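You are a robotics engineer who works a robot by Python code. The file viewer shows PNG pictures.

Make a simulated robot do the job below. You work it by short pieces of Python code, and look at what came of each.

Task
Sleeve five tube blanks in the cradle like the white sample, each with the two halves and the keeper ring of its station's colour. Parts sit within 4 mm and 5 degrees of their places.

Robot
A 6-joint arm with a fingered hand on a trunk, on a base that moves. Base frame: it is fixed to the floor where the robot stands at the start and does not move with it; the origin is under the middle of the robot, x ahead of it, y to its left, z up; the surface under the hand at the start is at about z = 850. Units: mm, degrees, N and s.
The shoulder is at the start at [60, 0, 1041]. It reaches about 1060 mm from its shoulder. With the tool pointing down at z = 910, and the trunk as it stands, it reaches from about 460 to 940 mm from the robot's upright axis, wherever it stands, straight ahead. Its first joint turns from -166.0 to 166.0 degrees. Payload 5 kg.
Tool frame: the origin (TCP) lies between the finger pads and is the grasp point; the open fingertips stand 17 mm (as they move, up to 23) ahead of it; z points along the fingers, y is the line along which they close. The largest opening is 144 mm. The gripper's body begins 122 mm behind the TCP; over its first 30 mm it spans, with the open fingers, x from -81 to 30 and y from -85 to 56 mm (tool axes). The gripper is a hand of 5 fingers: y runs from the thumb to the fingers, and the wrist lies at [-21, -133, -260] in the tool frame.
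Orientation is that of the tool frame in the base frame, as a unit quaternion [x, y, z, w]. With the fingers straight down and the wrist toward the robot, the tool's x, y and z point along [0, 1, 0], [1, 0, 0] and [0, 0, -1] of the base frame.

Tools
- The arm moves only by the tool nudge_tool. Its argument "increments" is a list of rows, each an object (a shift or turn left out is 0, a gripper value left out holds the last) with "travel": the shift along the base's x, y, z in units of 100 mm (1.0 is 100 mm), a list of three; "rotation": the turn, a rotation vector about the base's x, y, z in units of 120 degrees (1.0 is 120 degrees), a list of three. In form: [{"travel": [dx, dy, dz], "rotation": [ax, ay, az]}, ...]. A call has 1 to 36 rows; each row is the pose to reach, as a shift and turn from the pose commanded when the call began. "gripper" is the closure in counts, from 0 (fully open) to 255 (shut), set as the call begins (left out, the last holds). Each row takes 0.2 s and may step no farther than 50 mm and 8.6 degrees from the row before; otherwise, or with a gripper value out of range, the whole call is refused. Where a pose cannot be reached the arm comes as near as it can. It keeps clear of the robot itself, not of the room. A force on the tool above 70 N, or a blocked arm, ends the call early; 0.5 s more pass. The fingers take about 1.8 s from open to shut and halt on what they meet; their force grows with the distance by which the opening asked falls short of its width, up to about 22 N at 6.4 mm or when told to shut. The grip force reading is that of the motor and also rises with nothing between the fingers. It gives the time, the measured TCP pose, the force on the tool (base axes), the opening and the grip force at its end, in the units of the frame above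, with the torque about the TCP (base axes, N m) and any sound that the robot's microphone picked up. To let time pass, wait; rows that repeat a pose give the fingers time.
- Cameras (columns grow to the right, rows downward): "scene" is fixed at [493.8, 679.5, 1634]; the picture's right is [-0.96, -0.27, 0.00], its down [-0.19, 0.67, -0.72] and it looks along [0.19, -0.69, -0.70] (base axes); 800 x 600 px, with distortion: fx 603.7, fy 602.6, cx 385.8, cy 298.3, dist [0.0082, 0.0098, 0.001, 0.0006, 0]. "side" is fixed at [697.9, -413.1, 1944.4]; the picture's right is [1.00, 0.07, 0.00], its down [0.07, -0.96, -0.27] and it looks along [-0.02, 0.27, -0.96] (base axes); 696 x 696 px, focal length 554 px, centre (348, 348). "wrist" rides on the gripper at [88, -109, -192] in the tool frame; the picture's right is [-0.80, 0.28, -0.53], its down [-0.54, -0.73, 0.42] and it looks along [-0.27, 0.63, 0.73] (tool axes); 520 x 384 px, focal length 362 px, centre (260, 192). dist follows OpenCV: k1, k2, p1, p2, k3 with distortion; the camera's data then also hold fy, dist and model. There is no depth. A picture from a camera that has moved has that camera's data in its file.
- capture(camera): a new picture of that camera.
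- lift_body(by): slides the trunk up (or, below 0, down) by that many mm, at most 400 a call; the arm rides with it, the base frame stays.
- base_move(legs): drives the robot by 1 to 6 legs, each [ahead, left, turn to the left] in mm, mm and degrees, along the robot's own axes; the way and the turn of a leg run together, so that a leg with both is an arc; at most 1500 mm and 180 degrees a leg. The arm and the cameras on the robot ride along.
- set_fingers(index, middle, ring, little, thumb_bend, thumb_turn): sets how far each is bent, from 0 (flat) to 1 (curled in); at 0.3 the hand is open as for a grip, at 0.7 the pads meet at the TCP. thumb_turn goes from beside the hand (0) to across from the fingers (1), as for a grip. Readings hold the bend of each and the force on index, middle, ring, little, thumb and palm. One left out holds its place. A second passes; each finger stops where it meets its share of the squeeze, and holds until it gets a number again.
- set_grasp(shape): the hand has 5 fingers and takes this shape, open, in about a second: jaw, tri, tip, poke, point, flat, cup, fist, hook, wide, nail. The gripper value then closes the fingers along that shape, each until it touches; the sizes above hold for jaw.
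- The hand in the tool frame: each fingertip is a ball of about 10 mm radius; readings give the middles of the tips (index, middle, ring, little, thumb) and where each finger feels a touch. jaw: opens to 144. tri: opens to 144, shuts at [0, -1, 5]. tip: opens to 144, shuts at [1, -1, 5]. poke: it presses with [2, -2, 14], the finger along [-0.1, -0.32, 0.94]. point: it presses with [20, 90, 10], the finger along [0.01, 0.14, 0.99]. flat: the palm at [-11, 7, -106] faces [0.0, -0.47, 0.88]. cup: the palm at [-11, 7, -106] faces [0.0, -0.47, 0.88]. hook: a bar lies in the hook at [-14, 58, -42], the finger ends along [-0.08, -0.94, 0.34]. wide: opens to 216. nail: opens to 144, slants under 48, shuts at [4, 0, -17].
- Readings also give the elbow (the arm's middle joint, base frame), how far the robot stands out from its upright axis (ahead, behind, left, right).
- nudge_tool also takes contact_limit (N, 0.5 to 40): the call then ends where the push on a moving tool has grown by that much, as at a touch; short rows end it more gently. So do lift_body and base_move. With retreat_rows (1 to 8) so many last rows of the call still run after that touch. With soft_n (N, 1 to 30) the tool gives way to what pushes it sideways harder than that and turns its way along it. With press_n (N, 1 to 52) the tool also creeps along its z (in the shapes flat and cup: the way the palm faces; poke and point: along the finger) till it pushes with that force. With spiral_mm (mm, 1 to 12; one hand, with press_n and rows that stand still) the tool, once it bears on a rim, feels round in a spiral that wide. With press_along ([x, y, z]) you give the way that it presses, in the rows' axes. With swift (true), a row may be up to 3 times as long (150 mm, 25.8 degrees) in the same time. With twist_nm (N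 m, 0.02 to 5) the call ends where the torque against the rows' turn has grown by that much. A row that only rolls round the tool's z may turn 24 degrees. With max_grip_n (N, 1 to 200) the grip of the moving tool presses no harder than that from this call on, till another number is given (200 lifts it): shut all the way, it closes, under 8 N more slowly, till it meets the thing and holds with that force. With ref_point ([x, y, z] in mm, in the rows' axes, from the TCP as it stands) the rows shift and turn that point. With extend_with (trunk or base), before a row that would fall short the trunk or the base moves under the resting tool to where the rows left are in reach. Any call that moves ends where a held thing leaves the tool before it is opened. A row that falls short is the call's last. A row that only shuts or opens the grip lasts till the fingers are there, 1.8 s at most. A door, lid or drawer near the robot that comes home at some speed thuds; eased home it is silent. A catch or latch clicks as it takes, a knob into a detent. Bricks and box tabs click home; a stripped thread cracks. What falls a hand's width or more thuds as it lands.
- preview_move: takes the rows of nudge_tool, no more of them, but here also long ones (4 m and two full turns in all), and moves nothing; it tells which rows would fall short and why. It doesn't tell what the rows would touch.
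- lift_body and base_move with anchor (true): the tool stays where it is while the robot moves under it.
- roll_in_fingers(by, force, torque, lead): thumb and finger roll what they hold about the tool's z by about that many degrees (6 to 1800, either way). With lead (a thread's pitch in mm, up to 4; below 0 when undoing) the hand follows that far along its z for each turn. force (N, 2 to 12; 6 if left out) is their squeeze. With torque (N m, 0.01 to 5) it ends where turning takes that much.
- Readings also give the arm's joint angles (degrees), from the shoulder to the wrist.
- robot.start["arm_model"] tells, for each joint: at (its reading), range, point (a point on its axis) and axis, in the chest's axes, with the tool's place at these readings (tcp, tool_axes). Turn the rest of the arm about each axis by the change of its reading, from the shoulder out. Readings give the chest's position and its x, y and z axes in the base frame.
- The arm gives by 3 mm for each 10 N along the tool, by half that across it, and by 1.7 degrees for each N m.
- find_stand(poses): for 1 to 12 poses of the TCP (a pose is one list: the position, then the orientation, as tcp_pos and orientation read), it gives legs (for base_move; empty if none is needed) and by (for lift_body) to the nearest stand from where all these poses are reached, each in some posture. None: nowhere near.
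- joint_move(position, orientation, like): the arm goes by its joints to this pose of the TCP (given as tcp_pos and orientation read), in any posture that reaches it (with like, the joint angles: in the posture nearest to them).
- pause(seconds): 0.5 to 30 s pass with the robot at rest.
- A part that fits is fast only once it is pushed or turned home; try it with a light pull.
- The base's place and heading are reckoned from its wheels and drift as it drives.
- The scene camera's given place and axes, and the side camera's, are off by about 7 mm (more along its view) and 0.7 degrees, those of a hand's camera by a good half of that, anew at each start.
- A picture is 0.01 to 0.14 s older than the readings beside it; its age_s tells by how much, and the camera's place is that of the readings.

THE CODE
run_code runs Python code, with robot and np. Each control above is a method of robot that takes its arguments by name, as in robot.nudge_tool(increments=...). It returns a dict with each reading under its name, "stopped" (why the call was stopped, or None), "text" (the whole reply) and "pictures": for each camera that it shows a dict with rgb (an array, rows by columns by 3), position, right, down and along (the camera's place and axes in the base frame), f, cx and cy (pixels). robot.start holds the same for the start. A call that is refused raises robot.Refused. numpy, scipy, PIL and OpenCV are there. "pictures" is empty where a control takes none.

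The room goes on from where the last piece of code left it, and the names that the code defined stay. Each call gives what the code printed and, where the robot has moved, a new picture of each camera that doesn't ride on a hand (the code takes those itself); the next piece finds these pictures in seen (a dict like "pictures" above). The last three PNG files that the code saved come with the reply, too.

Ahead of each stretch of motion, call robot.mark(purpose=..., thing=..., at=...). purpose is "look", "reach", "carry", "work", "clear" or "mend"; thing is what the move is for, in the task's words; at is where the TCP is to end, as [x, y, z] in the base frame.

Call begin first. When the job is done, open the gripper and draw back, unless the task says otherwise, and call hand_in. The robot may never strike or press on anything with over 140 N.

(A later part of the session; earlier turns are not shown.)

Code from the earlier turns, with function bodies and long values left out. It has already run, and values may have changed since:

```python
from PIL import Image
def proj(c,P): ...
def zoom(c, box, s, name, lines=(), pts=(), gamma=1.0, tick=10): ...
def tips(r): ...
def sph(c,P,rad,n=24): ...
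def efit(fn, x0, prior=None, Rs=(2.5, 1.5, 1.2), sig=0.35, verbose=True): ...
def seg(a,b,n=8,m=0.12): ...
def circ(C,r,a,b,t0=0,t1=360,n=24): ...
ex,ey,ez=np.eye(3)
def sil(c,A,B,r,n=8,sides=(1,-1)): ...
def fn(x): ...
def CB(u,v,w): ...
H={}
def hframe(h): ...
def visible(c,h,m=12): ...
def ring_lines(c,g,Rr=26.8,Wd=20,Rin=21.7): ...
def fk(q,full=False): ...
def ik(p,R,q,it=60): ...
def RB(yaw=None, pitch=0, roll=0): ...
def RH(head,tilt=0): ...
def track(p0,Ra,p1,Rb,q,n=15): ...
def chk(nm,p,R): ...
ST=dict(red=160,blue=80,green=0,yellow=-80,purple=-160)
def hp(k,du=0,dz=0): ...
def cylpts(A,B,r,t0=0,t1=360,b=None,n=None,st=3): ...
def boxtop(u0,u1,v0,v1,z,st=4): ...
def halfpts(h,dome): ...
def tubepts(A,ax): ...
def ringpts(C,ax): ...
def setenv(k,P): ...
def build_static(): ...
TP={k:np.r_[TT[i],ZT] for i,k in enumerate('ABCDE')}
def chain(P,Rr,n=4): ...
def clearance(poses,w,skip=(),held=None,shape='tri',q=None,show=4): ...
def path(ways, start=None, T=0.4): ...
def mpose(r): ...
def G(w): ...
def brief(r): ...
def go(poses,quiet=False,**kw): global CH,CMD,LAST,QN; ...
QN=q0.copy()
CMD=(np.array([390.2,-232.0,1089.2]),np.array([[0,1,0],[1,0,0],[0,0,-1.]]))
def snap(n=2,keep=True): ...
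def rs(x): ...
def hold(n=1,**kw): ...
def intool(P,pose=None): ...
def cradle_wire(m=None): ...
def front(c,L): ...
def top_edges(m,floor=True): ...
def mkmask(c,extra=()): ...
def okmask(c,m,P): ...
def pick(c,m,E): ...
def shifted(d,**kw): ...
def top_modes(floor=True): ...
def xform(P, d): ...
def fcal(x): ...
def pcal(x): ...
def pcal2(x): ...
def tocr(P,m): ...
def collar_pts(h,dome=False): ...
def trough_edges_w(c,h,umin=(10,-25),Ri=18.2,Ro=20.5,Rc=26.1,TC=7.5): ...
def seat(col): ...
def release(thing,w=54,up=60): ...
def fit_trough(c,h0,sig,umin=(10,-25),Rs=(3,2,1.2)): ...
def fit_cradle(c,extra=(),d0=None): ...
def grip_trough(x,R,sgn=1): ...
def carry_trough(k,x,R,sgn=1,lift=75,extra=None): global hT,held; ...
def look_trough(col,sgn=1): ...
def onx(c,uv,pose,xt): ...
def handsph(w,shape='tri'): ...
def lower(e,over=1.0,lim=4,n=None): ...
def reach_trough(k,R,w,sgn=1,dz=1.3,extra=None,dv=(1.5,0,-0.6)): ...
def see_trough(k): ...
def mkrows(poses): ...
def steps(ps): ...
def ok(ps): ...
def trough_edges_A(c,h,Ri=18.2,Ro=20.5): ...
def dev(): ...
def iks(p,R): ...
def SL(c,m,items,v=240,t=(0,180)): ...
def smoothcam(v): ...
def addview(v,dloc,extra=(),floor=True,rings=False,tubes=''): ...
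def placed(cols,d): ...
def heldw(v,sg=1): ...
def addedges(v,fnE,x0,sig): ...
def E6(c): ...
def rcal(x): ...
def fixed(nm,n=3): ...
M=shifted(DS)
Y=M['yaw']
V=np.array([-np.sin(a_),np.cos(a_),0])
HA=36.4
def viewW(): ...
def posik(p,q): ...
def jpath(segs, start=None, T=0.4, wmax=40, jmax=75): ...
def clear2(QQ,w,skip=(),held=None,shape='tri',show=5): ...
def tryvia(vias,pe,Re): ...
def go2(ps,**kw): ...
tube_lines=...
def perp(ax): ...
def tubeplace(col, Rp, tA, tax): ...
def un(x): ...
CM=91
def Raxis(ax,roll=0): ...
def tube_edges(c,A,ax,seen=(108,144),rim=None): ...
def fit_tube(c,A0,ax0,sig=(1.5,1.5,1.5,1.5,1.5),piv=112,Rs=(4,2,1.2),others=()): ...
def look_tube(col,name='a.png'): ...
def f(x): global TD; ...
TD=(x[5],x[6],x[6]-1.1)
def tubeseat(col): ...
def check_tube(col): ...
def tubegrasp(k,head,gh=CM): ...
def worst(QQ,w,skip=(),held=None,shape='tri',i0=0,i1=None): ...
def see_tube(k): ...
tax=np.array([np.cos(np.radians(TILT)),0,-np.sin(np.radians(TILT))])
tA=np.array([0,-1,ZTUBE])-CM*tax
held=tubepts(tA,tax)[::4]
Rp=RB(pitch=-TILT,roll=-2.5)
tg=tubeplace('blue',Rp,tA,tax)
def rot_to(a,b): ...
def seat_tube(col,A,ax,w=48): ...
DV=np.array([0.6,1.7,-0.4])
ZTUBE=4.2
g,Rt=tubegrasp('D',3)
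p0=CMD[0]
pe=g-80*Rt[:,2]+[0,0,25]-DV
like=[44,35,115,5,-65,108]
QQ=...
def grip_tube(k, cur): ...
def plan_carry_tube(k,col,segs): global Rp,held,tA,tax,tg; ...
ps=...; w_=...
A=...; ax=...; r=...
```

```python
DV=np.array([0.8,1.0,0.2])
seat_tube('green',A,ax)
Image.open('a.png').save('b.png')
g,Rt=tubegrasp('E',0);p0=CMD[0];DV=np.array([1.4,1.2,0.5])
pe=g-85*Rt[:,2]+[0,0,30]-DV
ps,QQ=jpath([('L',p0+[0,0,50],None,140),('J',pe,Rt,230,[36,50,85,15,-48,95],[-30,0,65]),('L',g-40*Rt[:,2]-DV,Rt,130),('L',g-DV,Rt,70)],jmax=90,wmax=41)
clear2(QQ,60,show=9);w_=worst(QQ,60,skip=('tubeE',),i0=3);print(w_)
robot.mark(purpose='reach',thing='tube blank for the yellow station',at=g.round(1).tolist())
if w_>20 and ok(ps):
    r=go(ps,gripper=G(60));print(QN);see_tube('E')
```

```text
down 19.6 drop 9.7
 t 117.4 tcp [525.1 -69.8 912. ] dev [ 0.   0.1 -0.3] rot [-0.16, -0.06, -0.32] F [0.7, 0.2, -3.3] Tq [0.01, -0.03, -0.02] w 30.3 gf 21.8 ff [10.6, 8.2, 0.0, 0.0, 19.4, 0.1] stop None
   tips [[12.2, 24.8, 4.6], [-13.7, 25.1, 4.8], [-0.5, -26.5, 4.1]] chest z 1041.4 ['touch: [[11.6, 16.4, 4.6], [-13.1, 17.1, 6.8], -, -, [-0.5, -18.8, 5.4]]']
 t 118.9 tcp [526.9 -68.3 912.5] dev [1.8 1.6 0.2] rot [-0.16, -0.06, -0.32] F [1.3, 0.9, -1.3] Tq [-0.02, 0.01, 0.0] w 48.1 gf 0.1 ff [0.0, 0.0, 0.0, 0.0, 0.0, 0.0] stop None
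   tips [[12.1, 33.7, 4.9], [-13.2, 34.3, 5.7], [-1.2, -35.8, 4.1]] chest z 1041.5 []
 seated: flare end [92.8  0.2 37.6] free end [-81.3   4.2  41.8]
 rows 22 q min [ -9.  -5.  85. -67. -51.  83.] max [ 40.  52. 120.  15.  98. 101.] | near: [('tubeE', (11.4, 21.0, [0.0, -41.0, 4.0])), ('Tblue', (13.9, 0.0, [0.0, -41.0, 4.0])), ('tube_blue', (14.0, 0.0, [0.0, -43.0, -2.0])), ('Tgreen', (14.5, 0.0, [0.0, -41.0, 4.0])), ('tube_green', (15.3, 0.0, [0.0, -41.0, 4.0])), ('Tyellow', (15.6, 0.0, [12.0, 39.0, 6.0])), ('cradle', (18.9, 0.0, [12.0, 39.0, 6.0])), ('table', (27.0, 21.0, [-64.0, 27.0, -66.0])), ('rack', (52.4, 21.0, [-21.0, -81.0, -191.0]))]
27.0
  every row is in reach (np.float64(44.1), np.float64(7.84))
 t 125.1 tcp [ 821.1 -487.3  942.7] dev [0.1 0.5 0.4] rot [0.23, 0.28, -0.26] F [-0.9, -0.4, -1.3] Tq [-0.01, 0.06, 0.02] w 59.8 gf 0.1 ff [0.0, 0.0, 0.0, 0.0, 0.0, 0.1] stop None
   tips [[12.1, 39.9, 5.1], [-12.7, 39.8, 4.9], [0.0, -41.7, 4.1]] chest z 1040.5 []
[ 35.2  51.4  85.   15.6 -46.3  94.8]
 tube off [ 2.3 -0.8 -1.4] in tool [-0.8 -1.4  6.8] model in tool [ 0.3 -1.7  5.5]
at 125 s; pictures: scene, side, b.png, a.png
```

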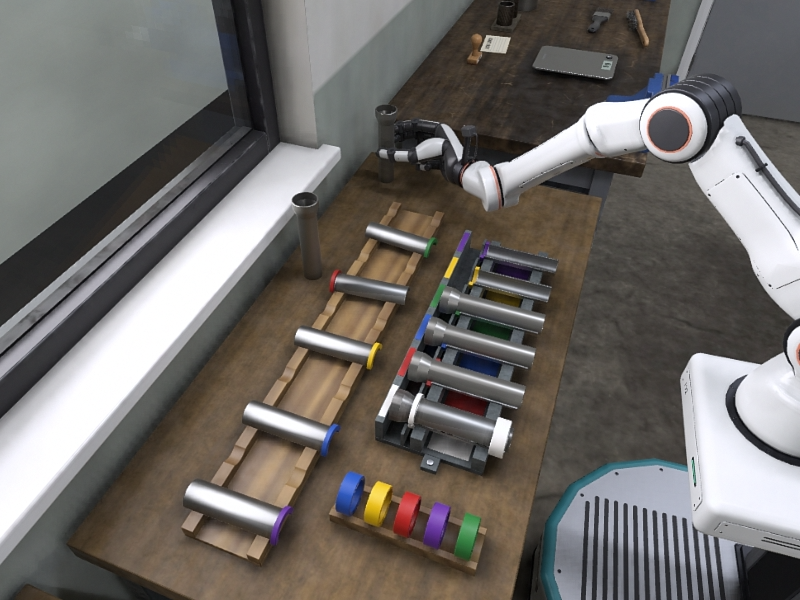

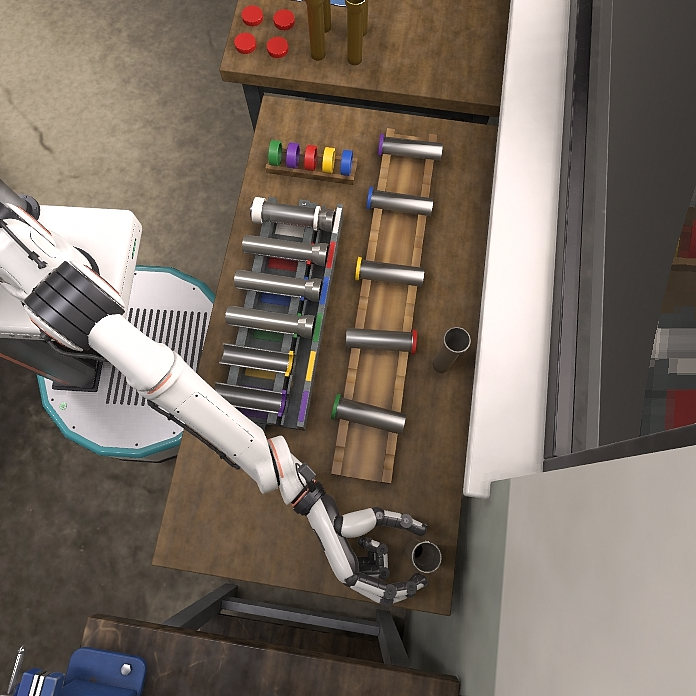

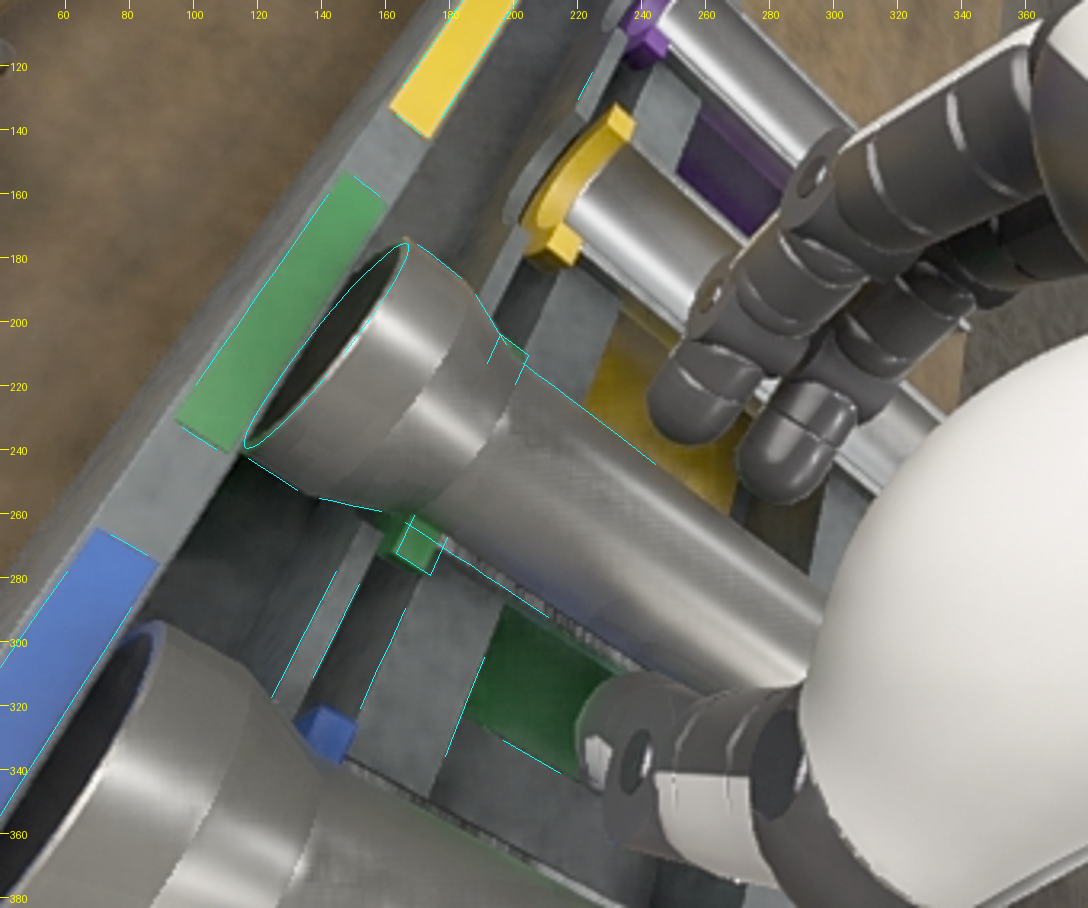

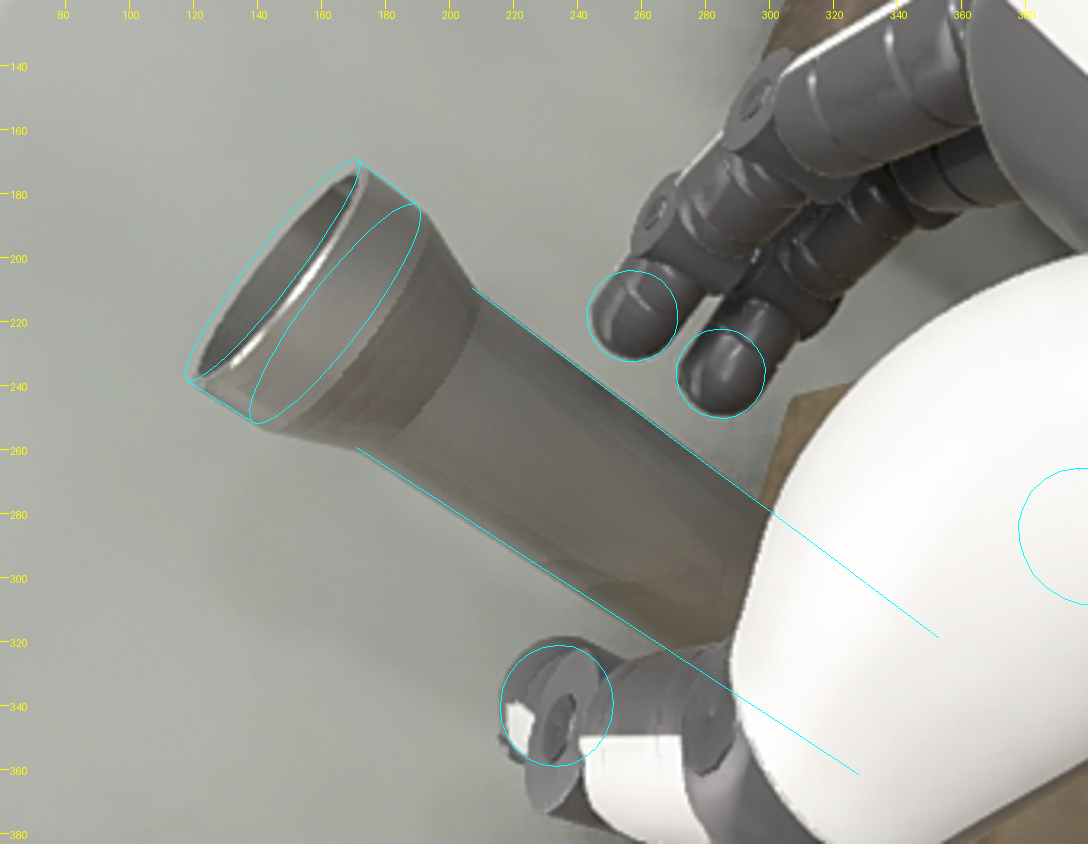

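```python
def seated_tubes(cols,cams):
    for col in cols:
        def f(x):
            A,ax=un(x);out=[]
            for c2 in cams:
                out+=[(c2,e,'any') for e in sil(c2,A+ax*162,A+ax*173,TD[1],4)]
                v_=c2['position']-A;b=v_-ax*(v_@ax);b/=np.linalg.norm(b);n=np.cross(ax,b)
                out+=[(c2,circ(A,TD[0],b,n,-60,60,12),'any'),(c2,circ(A+ax*174.2,TD[1],b,n,-50,50,10),'any')]
            return out
        x0=np.r_[CB(-80.5+92,ST[col],HA+.3),Y,0]
        x,_=efit(f,x0,lambda x:(x-x0)/[3,2,2,1,1],Rs=(1.5,1.2),verbose=False);A,ax=un(x);print(col,'free',tocr(A,M),'flare',tocr(A+174.2*ax,M))
s2=fixed('scene');d2=fixed('side');seated_tubes(['red','blue','green'],[s2,d2])
zoom(s2,(395,275,555,420),7,'c.png',lines=sum([tube_lines(s2,*tubeseat(k))+[proj(s2,circ(tubeseat(k)[0],18,V,ez))] for k in('red','blue','green')],[]),gamma=.8)
r=grip_tube('E',(-0.3,-1.5,6.5))
ps,w_=plan_carry_tube('E','yellow',lambda p0,t,Rp:[('L',p0+[0,0,25],None,70),('L',p0+[-6,2,90],None,160),('J',t+[5,-20,90],Rp,210,[1,20,100,-66,92,84],[-15,-10,50])])
if w_>15 and r['finger forces'][4]>14 and ok(ps):
    r=go(ps);print(QN)
    Image.open('c.png').save('d.png')
    if not r['stopped']: A,ax=look_tube('yellow')
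    Image.open('d.png').save('d.png')
```

```text
red free [-80.8 157.8  38.1] flare [ 93.4 160.3  37.2]
blue free [-80.3  78.2  37.7] flare [93.9 80.2 37.1]
green free [-80.8  -0.6  37.6] flare [93.4  0.3 37.2]
 t 126.8 tcp [ 823.7 -487.4  942.4] dev [ 0.4 -0.1  0.7] rot [0.23, 0.28, -0.26] F [0.0, 0.1, 0.2] Tq [0.03, 0.01, 0.02] w 31.4 gf 20.1 ff [1.1, 0.7, 0.0, 0.2, 1.6, 0.0] stop None
   tips [[13.0, 24.8, 6.3], [-12.7, 23.9, 6.0], [0.0, -30.8, 4.8]] chest z 1040.4 ['touch: [[12.7, 15.2, 4.4], [-12.0, 15.3, 4.3], -, -, [0.7, -21.5, 4.5]]']
 rows 23 q min [  0.   3.  85. -69. -46.  76.] max [ 36.  52. 110.  15.  93.  95.] | near: [('held-table', (3.8, 0.0)), ('held-cradle', (4.9, 22.0)), ('held-Tyellow', (16.2, 22.0)), ('Tyellow', (17.5, 22.0, [0.0, -28.0, 4.0])), ('cradle', (28.5, 22.0, [12.0, 26.0, 6.0])), ('table', (29.7, 0.0, [-64.0, 27.0, -66.0])), ('Tpurple', (31.4, 22.0, [12.0, 30.0, 2.0]))]
 worst 31.2
at 127 s; pictures: scene, side, c.png
```

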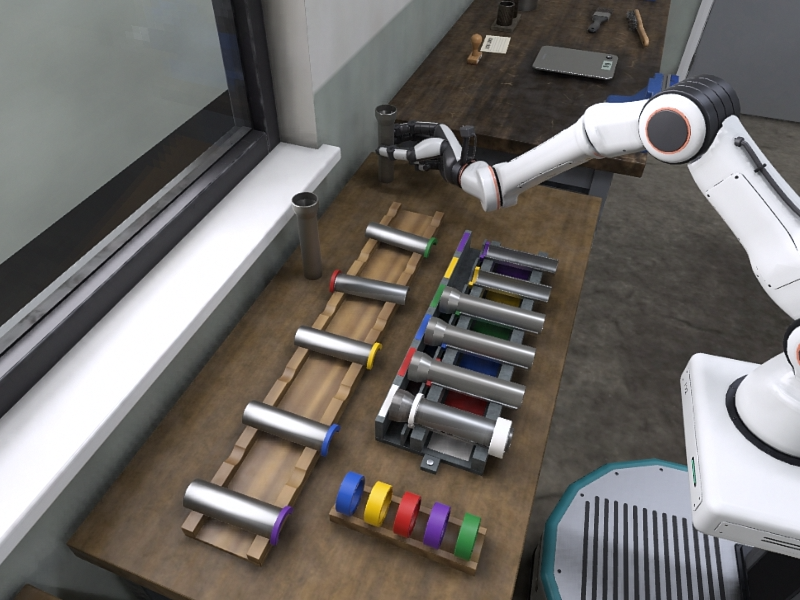

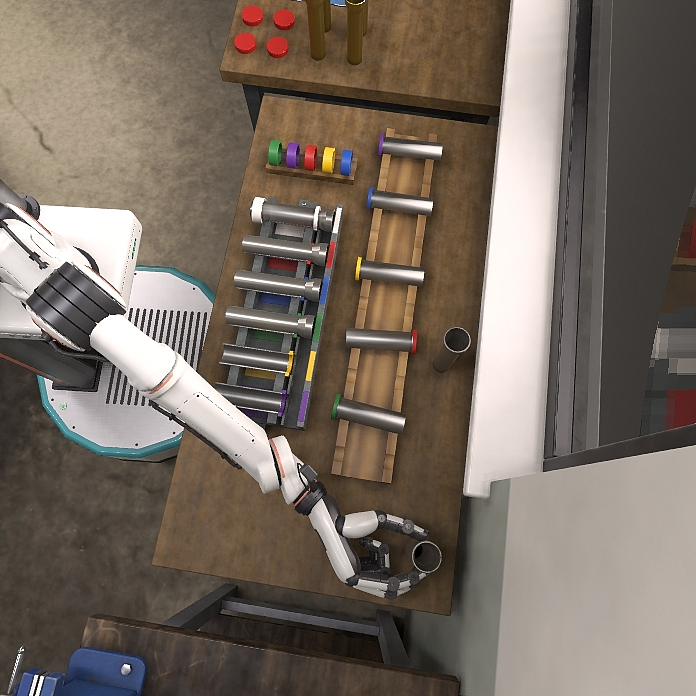

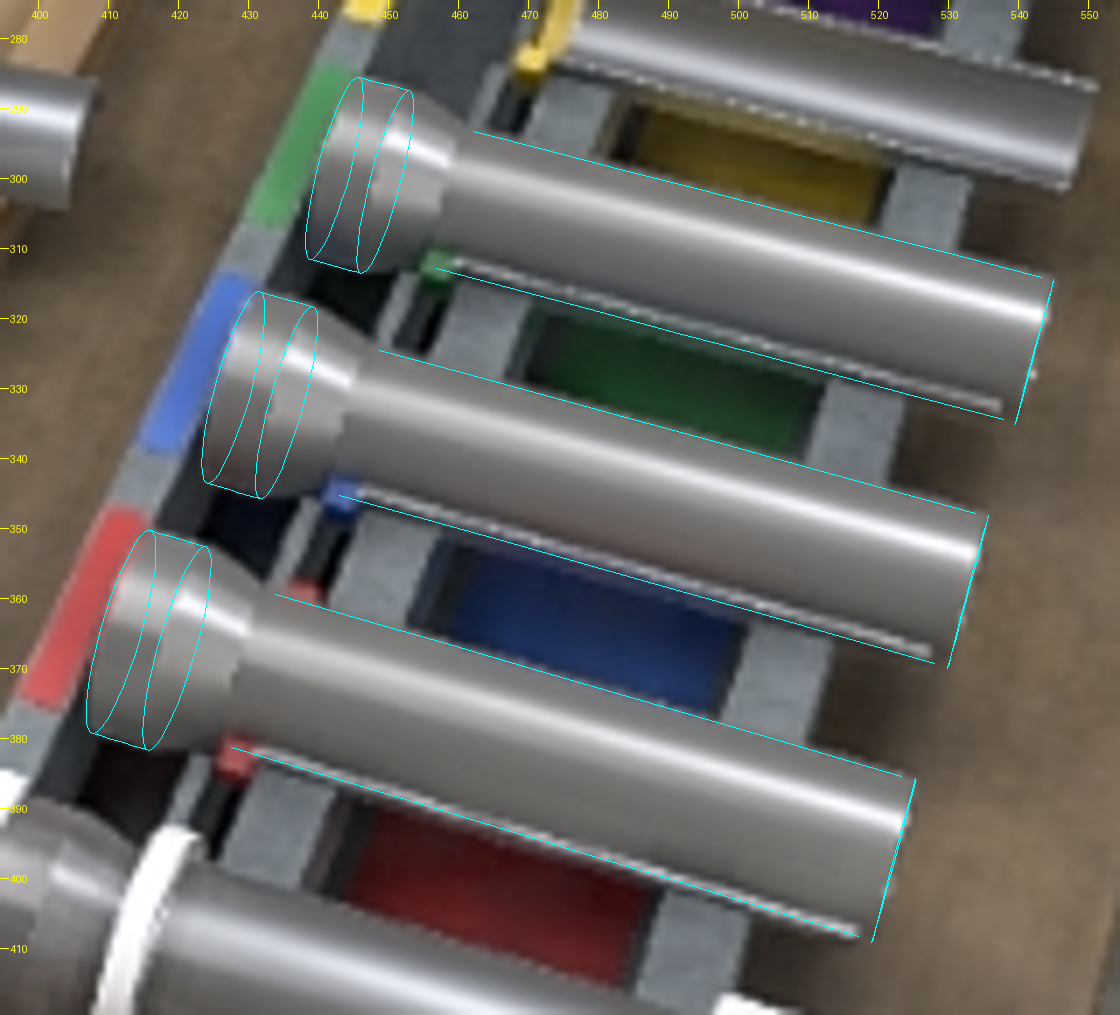

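```python
r=hold(3,gripper=255)
see_tube('E')
d2=fixed('side');zoom(d2,(370,500,470,610),9,'b.png',lines=[proj(d2,circ(TP['E']+[0,0,174.2],22.5,ex,ey))]+[sph(d2,p,10) for p in tips(r)],gamma=.7)
```

```text
t 127.9 tcp [ 824.  -487.   942.5] dev [0.7 0.3 0.8] rot [0.24, 0.28, -0.1] F [1.1, 0.2, -0.5] Tq [0.02, -0.01, 0.03] w 31.1 gf 22.2 ff [9.5, 9.3, 0.0, 0.1, 19.0, 0.0] stop None
   tips [[12.9, 22.7, 5.3], [-12.0, 23.1, 5.0], [-0.3, -28.0, 3.5]] chest z 1040.5 ['touch: [[11.5, 16.8, 4.3], [-12.2, 15.5, 5.9], -, -, [0.3, -19.6, 1.9]]']
 tube off [ 2.4 -0.7 -0.4] in tool [-0.2 -0.7  3.3] model in tool [ 0.1 -1.4  2.6]
at 128 s; pictures: scene, side, a.png, b.png
```

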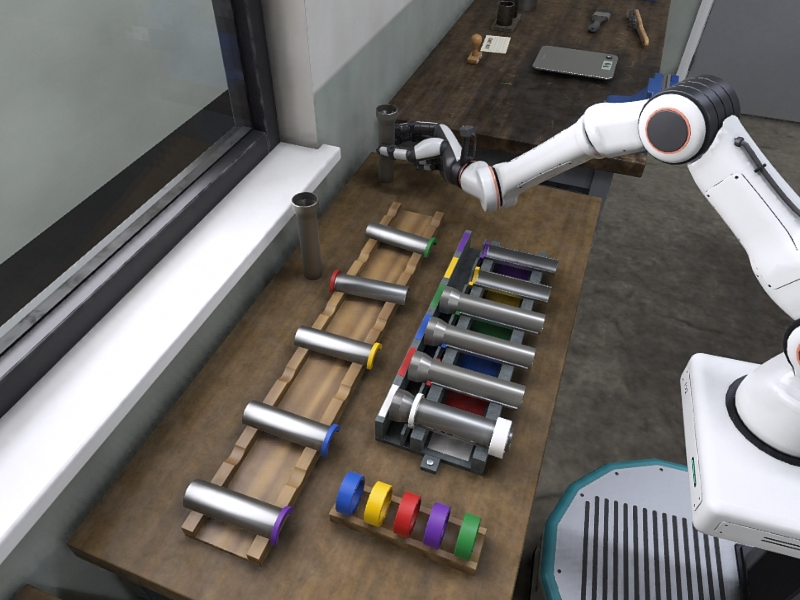

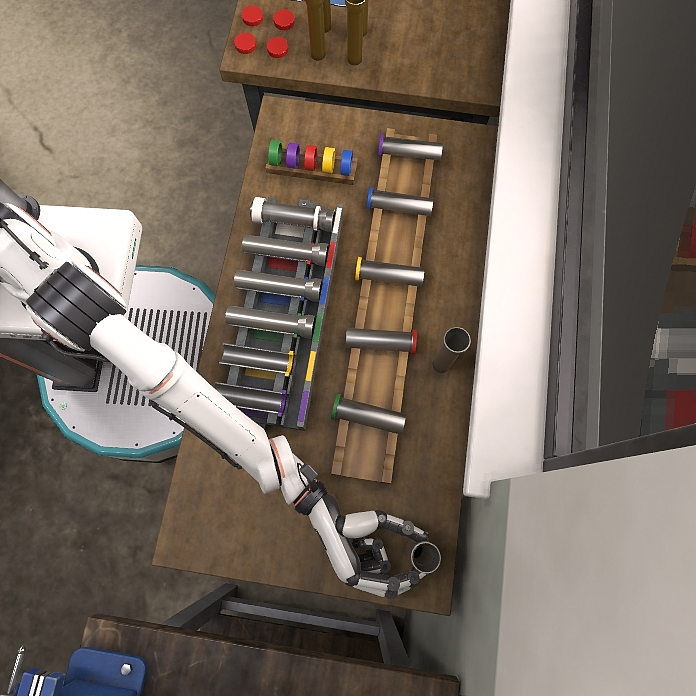

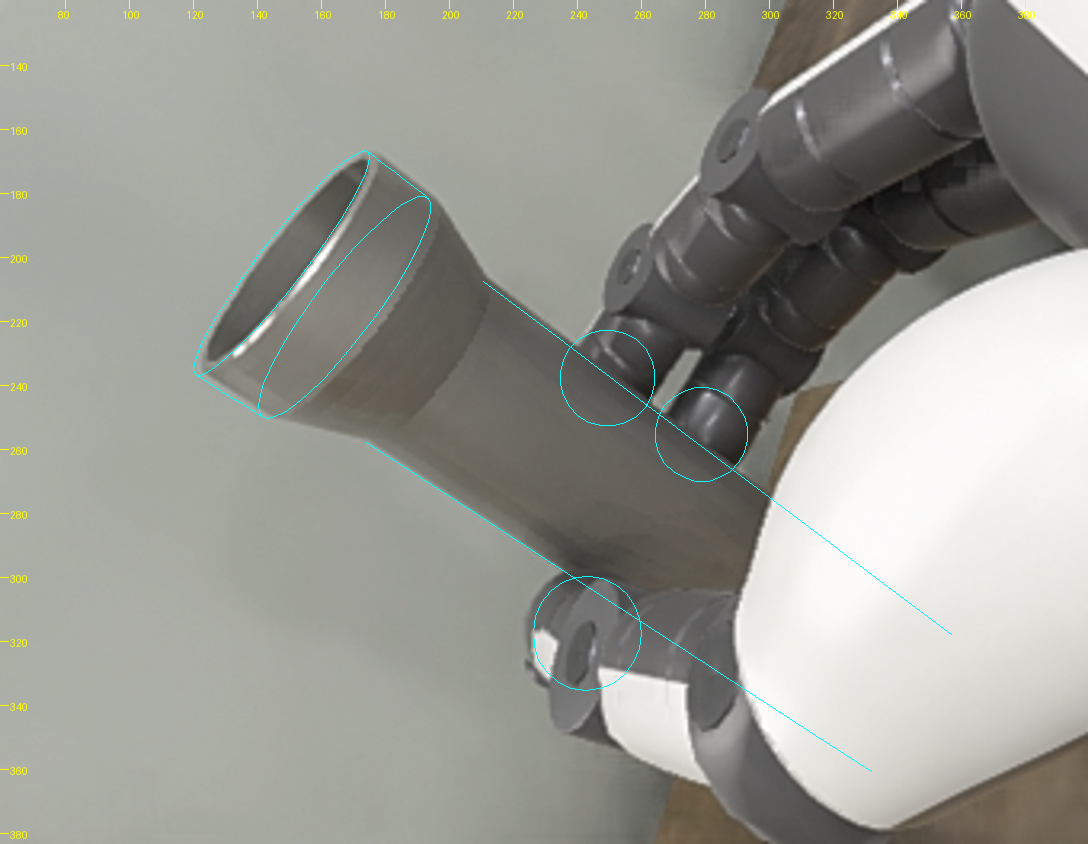

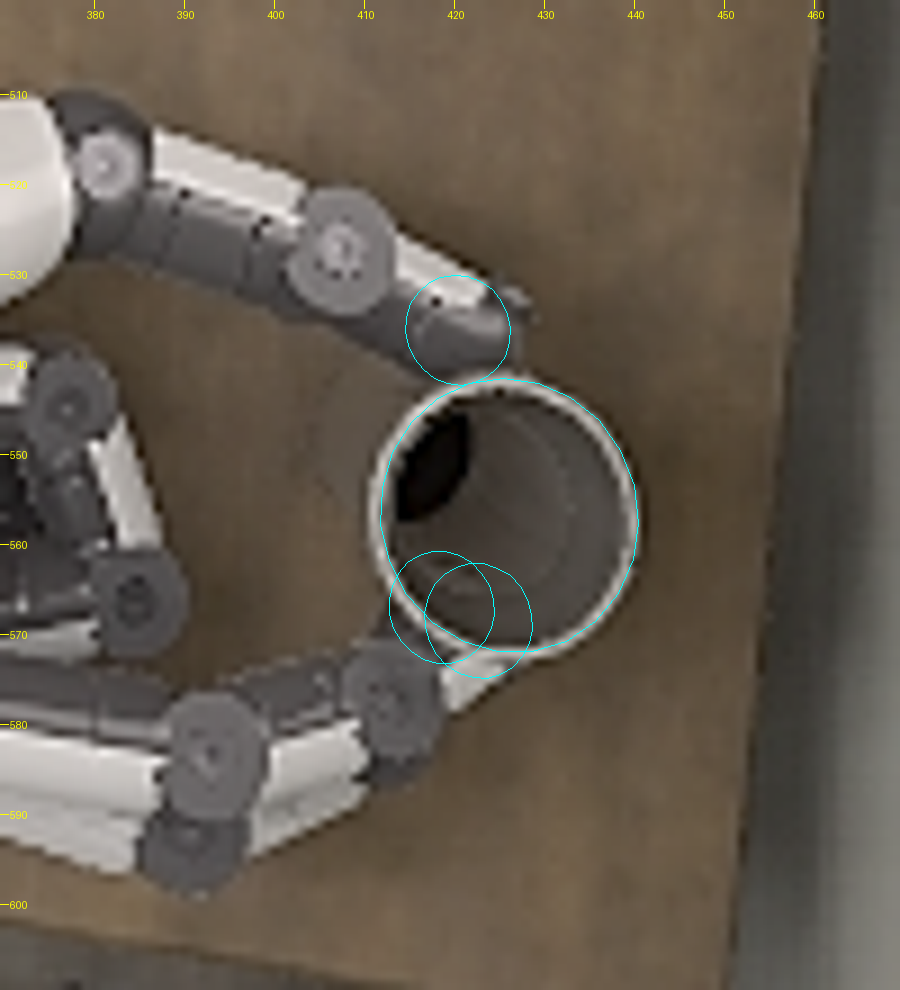

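```python
if ok(ps):
    r=go(ps);print(QN)
    if not r['stopped']: A,ax=look_tube('yellow')
```

```text
every row is in reach (np.float64(36.3), np.float64(6.97))
 t 133.7 tcp [ 516.4 -149.9  930.7] dev [-0.2  1.5 -0.2] rot [-0.16, 0.09, 0.05] F [-0.3, -0.3, -3.6] Tq [0.02, -0.07, -0.04] w 30.9 gf 22.0 ff [9.8, 9.8, 0.0, 0.0, 19.7, 0.0] stop None
   tips [[11.7, 22.9, 5.4], [-13.5, 22.5, 5.2], [-0.3, -28.0, 3.5]] chest z 1041.6 ['touch: [[11.5, 15.6, 5.2], [-12.8, 15.9, 5.1], -, -, [-0.3, -19.7, 4.6]]']
[  0.   13.6 109.7 -68.1  89.   84.9]
 cradle [-0.23, -0.39, -0.14, -0.04] flare end [ 91.1 -79.   69.5] grip [  7.9 -78.3  68.4] free end [-83.1 -77.6  67.2] in tool [-0.7 -2.   0.9] [0.988, 0.01, -0.153]
at 134 s; pictures: scene, side, a.png, b.png, c.png
```

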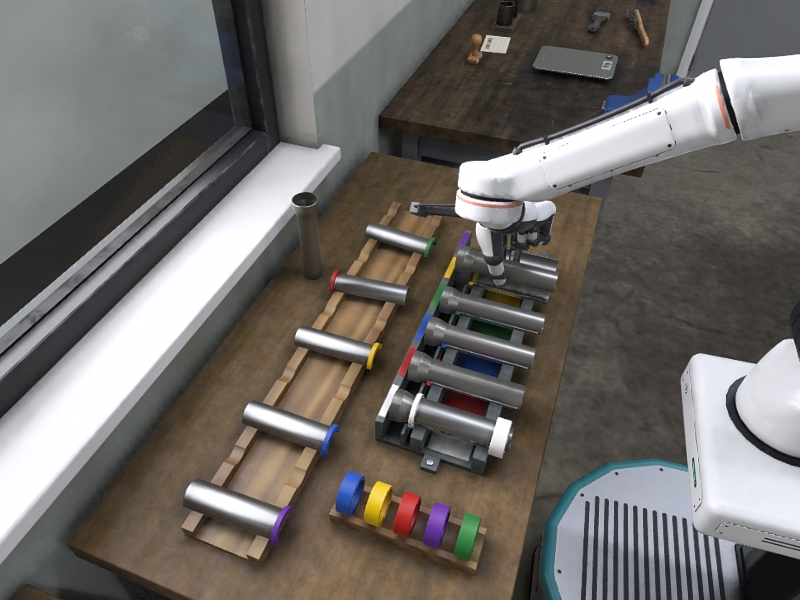

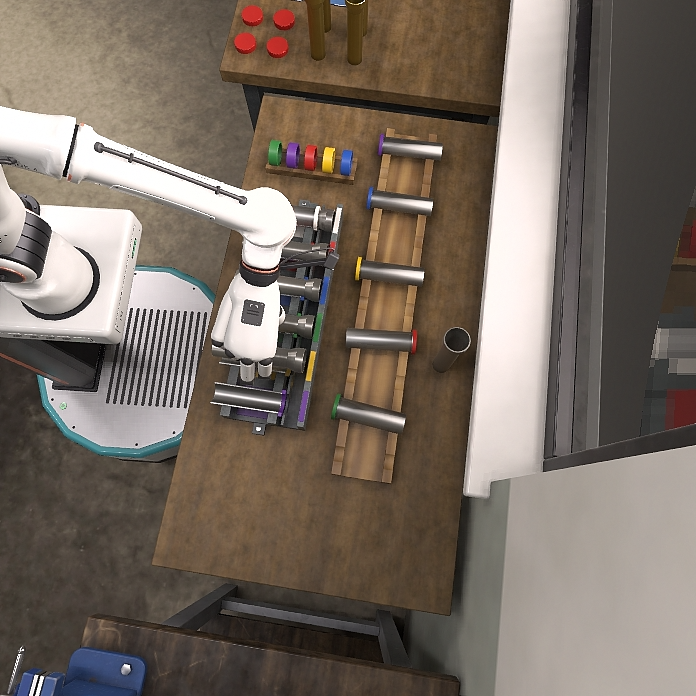

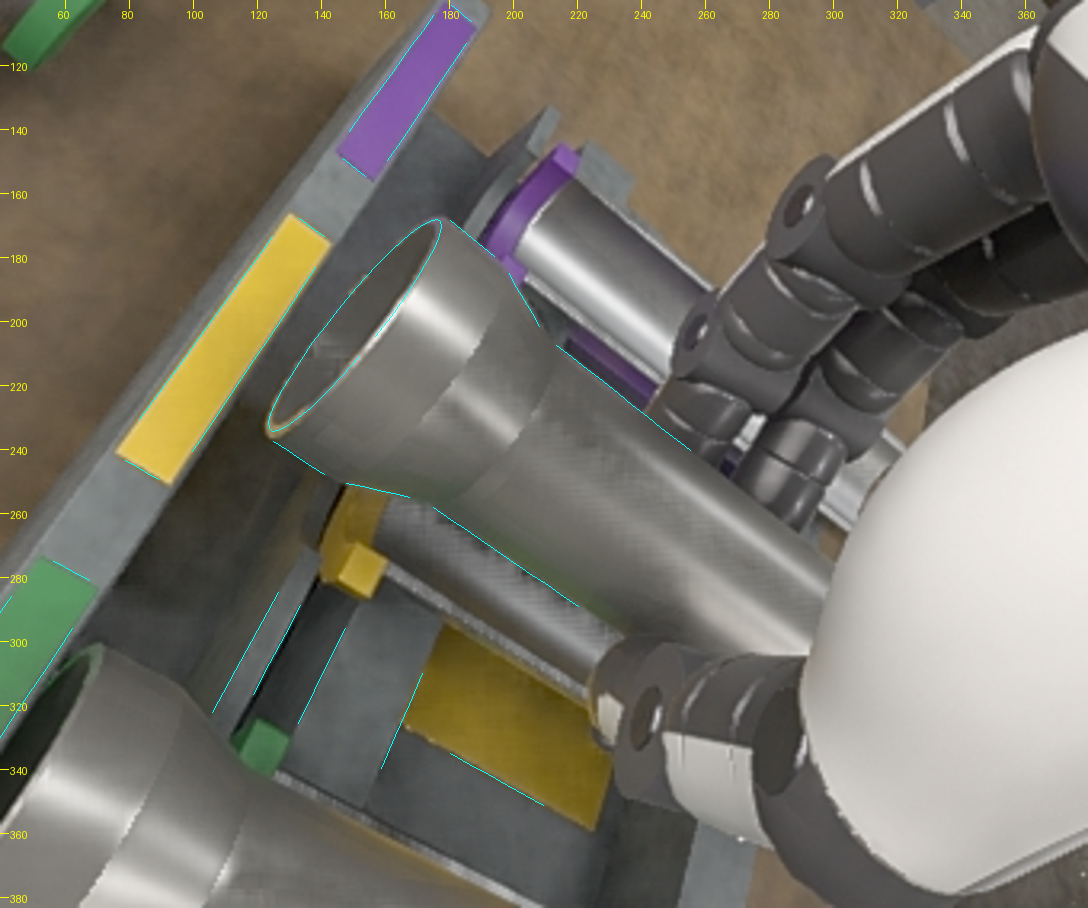

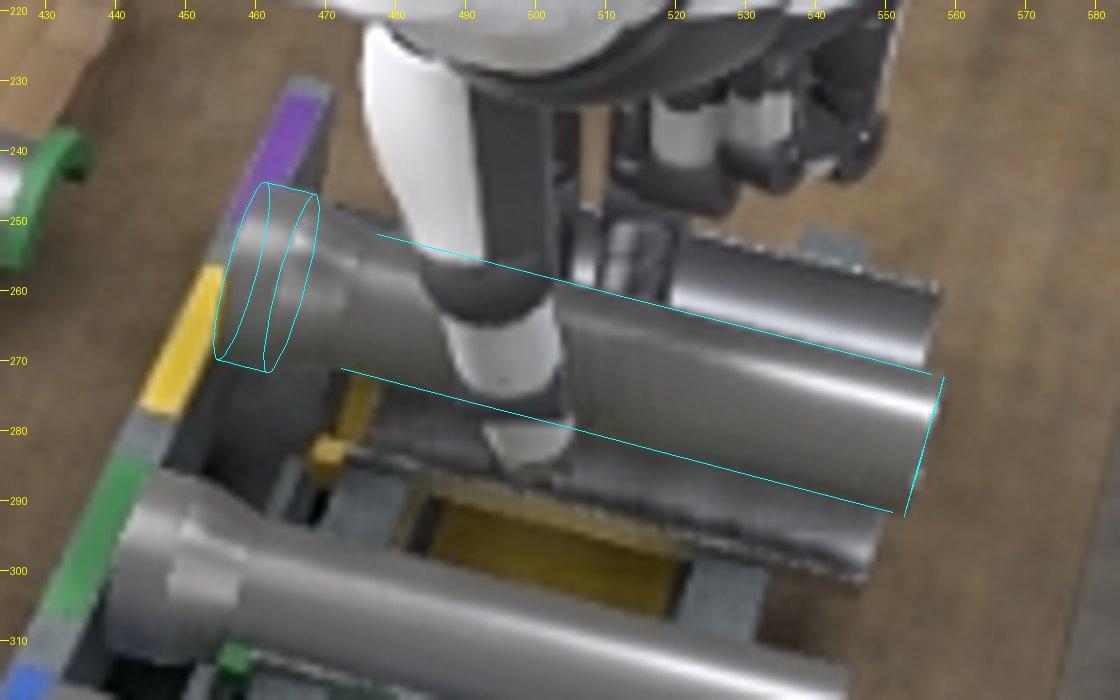

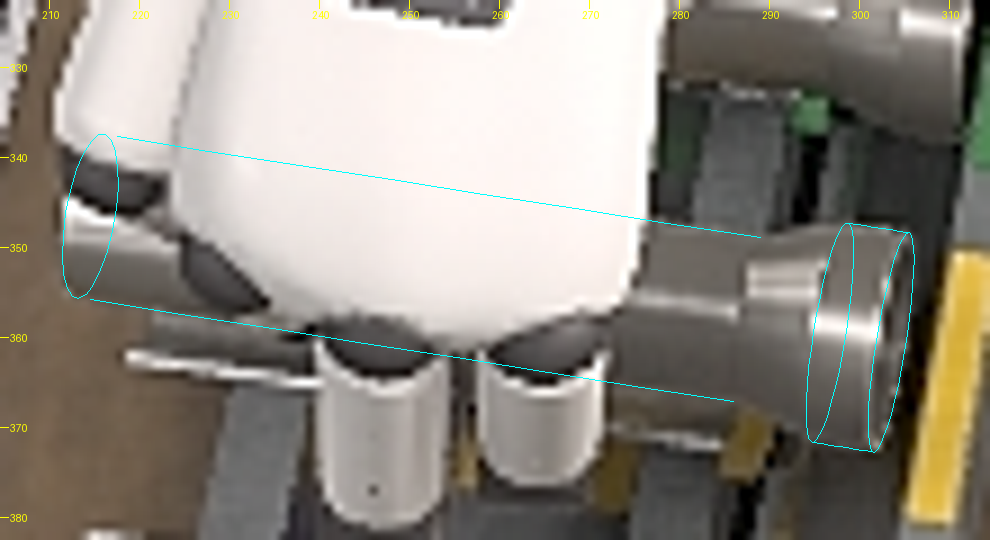

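```python
DV=np.array([0.5,1.0,0.1])
seat_tube('yellow',A,ax)
Image.open('a.png').save('c.png')
def dome_edges_w(c,h):
    C,a,b,n=hframe(h);e1=C+a*62.5;e2=C+a*70;v_=c['position']-C;near=np.sign(v_@b);ang=np.degrees(np.arctan2(v_@n,v_@b))
    t0,t1=(4,min(176,ang+72)) if near>0 else(max(4,ang-72),176)
    out=[(c,circ(e1,26.1,b,n,t0,t1,20),'sat'),(c,circ(e2,26.1,b,n,t0,t1,20),'any')]
    out.append((c,seg(C+a*18+near*b*20.6,e1+near*b*20.6,12,.04),'any'))
    out.append((c,max(sil(c,C+a*5,C+a*55,20.6,12),key=lambda e:(e[0]-C)@n),'any'))
    out.append((c,seg(e1+near*b*26.1,e2+near*b*26.1,5,.2),'sat'))
    out.append((c,max(sil(c,e1+a*1.5,e2-a*1.5,26.1,4),key=lambda e:(e[0]-C)@n),'sat'))
    return out
def fit_dome(c,h0,sig,Rs=(3,2,1.2)):
    x,_=efit(lambda x:dome_edges_w(c,x),h0,lambda x:(x-h0)/np.array(sig),Rs=Rs,verbose=False);return x
DOME_T=np.array([-5,-1.0,6.2])   # the dome's centre (axis level) in the tool at the grasp
def domegrasp(h,pitch=0,roll=-3.5):
    R=RB(h[3],pitch=pitch,roll=roll);C,a,b,n=hframe(h);return C+5*a-R@[0,DOME_T[1],DOME_T[2]],R
def see_dome(k):
    v,c=viewW();x=fit_dome(c,H[k].copy(),[1.5,1.5,.3,.4,.1,.2]);print(' dome off',(x-H[k]).round(2).tolist())
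    zoom(c,(60,120,400,384),3,'b.png',lines=[proj(c,e[1]) for e in dome_edges_w(c,x)],gamma=0.8,tick=20);return x
k='Dred';g,Rd=domegrasp(H[k]);p0=CMD[0];gc=g-DV
ps,QQ=jpath([('L',p0+[0,0,30],None,110),('L',p0+[25,5,60],None,200),('L',gc+[-15,-3,85],Rd,220),('L',gc+[0,0,50],Rd,150),('L',gc+[0,0,20],Rd,90)])
clear2(QQ,56,show=8);w_=worst(QQ,56,skip=(k,),i0=2);print(w_)
robot.mark(purpose='reach',thing='red upper half',at=g.round(1).tolist())
if w_>12 and ok(ps):
    r=go(ps,gripper=G(56));x=see_dome(k)
```

```text
down 18.7 drop 13.4
 t 135.1 tcp [ 519.4 -151.6  912.7] dev [0.3 1.7 0.5] rot [0.06, 0.16, -0.02] F [-0.2, 0.8, -3.5] Tq [0.01, -0.03, -0.01] w 30.9 gf 21.9 ff [9.9, 9.8, 0.1, 0.1, 19.8, 0.1] stop None
   tips [[11.7, 22.9, 5.4], [-13.5, 22.5, 5.2], [-0.3, -28.0, 3.5]] chest z 1041.6 ['touch: [[11.1, 15.5, 5.1], [-12.9, 15.6, 4.8], -, -, [0.1, -19.7, 3.6]]']
 t 136.6 tcp [ 519.4 -151.6  913. ] dev [0.3 1.7 0.8] rot [0.06, 0.04, -0.02] F [0.1, -0.2, -0.3] Tq [-0.01, -0.02, 0.01] w 48.6 gf 0.0 ff [0.1, 0.0, 0.1, 0.0, 0.0, 0.0] stop None
   tips [[12.1, 33.1, 4.7], [-12.4, 34.0, 5.6], [0.6, -35.7, 4.2]] chest z 1041.7 []
 seated: flare end [ 94.4 -79.8  37.4] free end [-79.8 -79.3  39.4]
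 rows 12 q min [ -5.  14.  67. -70.  87.  76.] max [  1.  44. 110. -68.  96.  86.] | near: [('Tyellow', (9.5, 0.0, [0.0, -39.0, 4.0])), ('tube_yellow', (9.7, 0.0, [0.0, -39.0, 4.0])), ('Dred', (11.4, 11.0, [0.0, -39.0, 4.0])), ('Tpurple', (13.6, 0.0, [12.0, 37.0, 6.0])), ('cradle', (16.4, 0.0, [12.0, 37.0, 6.0])), ('Tgreen', (17.8, 0.0, [0.0, -39.0, 4.0])), ('tube_green', (17.8, 0.0, [0.0, -44.0, -8.0])), ('rack', (20.6, 11.0, [12.0, 37.0, 6.0]))]
20.6
  every row is in reach (np.float64(43.2), np.float64(2.19))
 t 139.5 tcp [748.5 -89.8 900.6] dev [-0.6  0.3  0.3] rot [0.06, 0.33, -0.1] F [0.6, 1.3, -0.2] Tq [-0.05, 0.01, 0.02] w 55.5 gf 0.0 ff [0.1, 0.1, 0.1, 0.0, 0.0, 0.1] stop None
   tips [[12.5, 36.8, 4.3], [-12.0, 38.4, 5.7], [0.9, -38.4, 4.3]] chest z 1041.7 []
 dome off [0.09, 0.28, -0.49, -0.4, 0.01, 0.08]
at 140 s; pictures: scene, side, a.png, c.png, b.png
```

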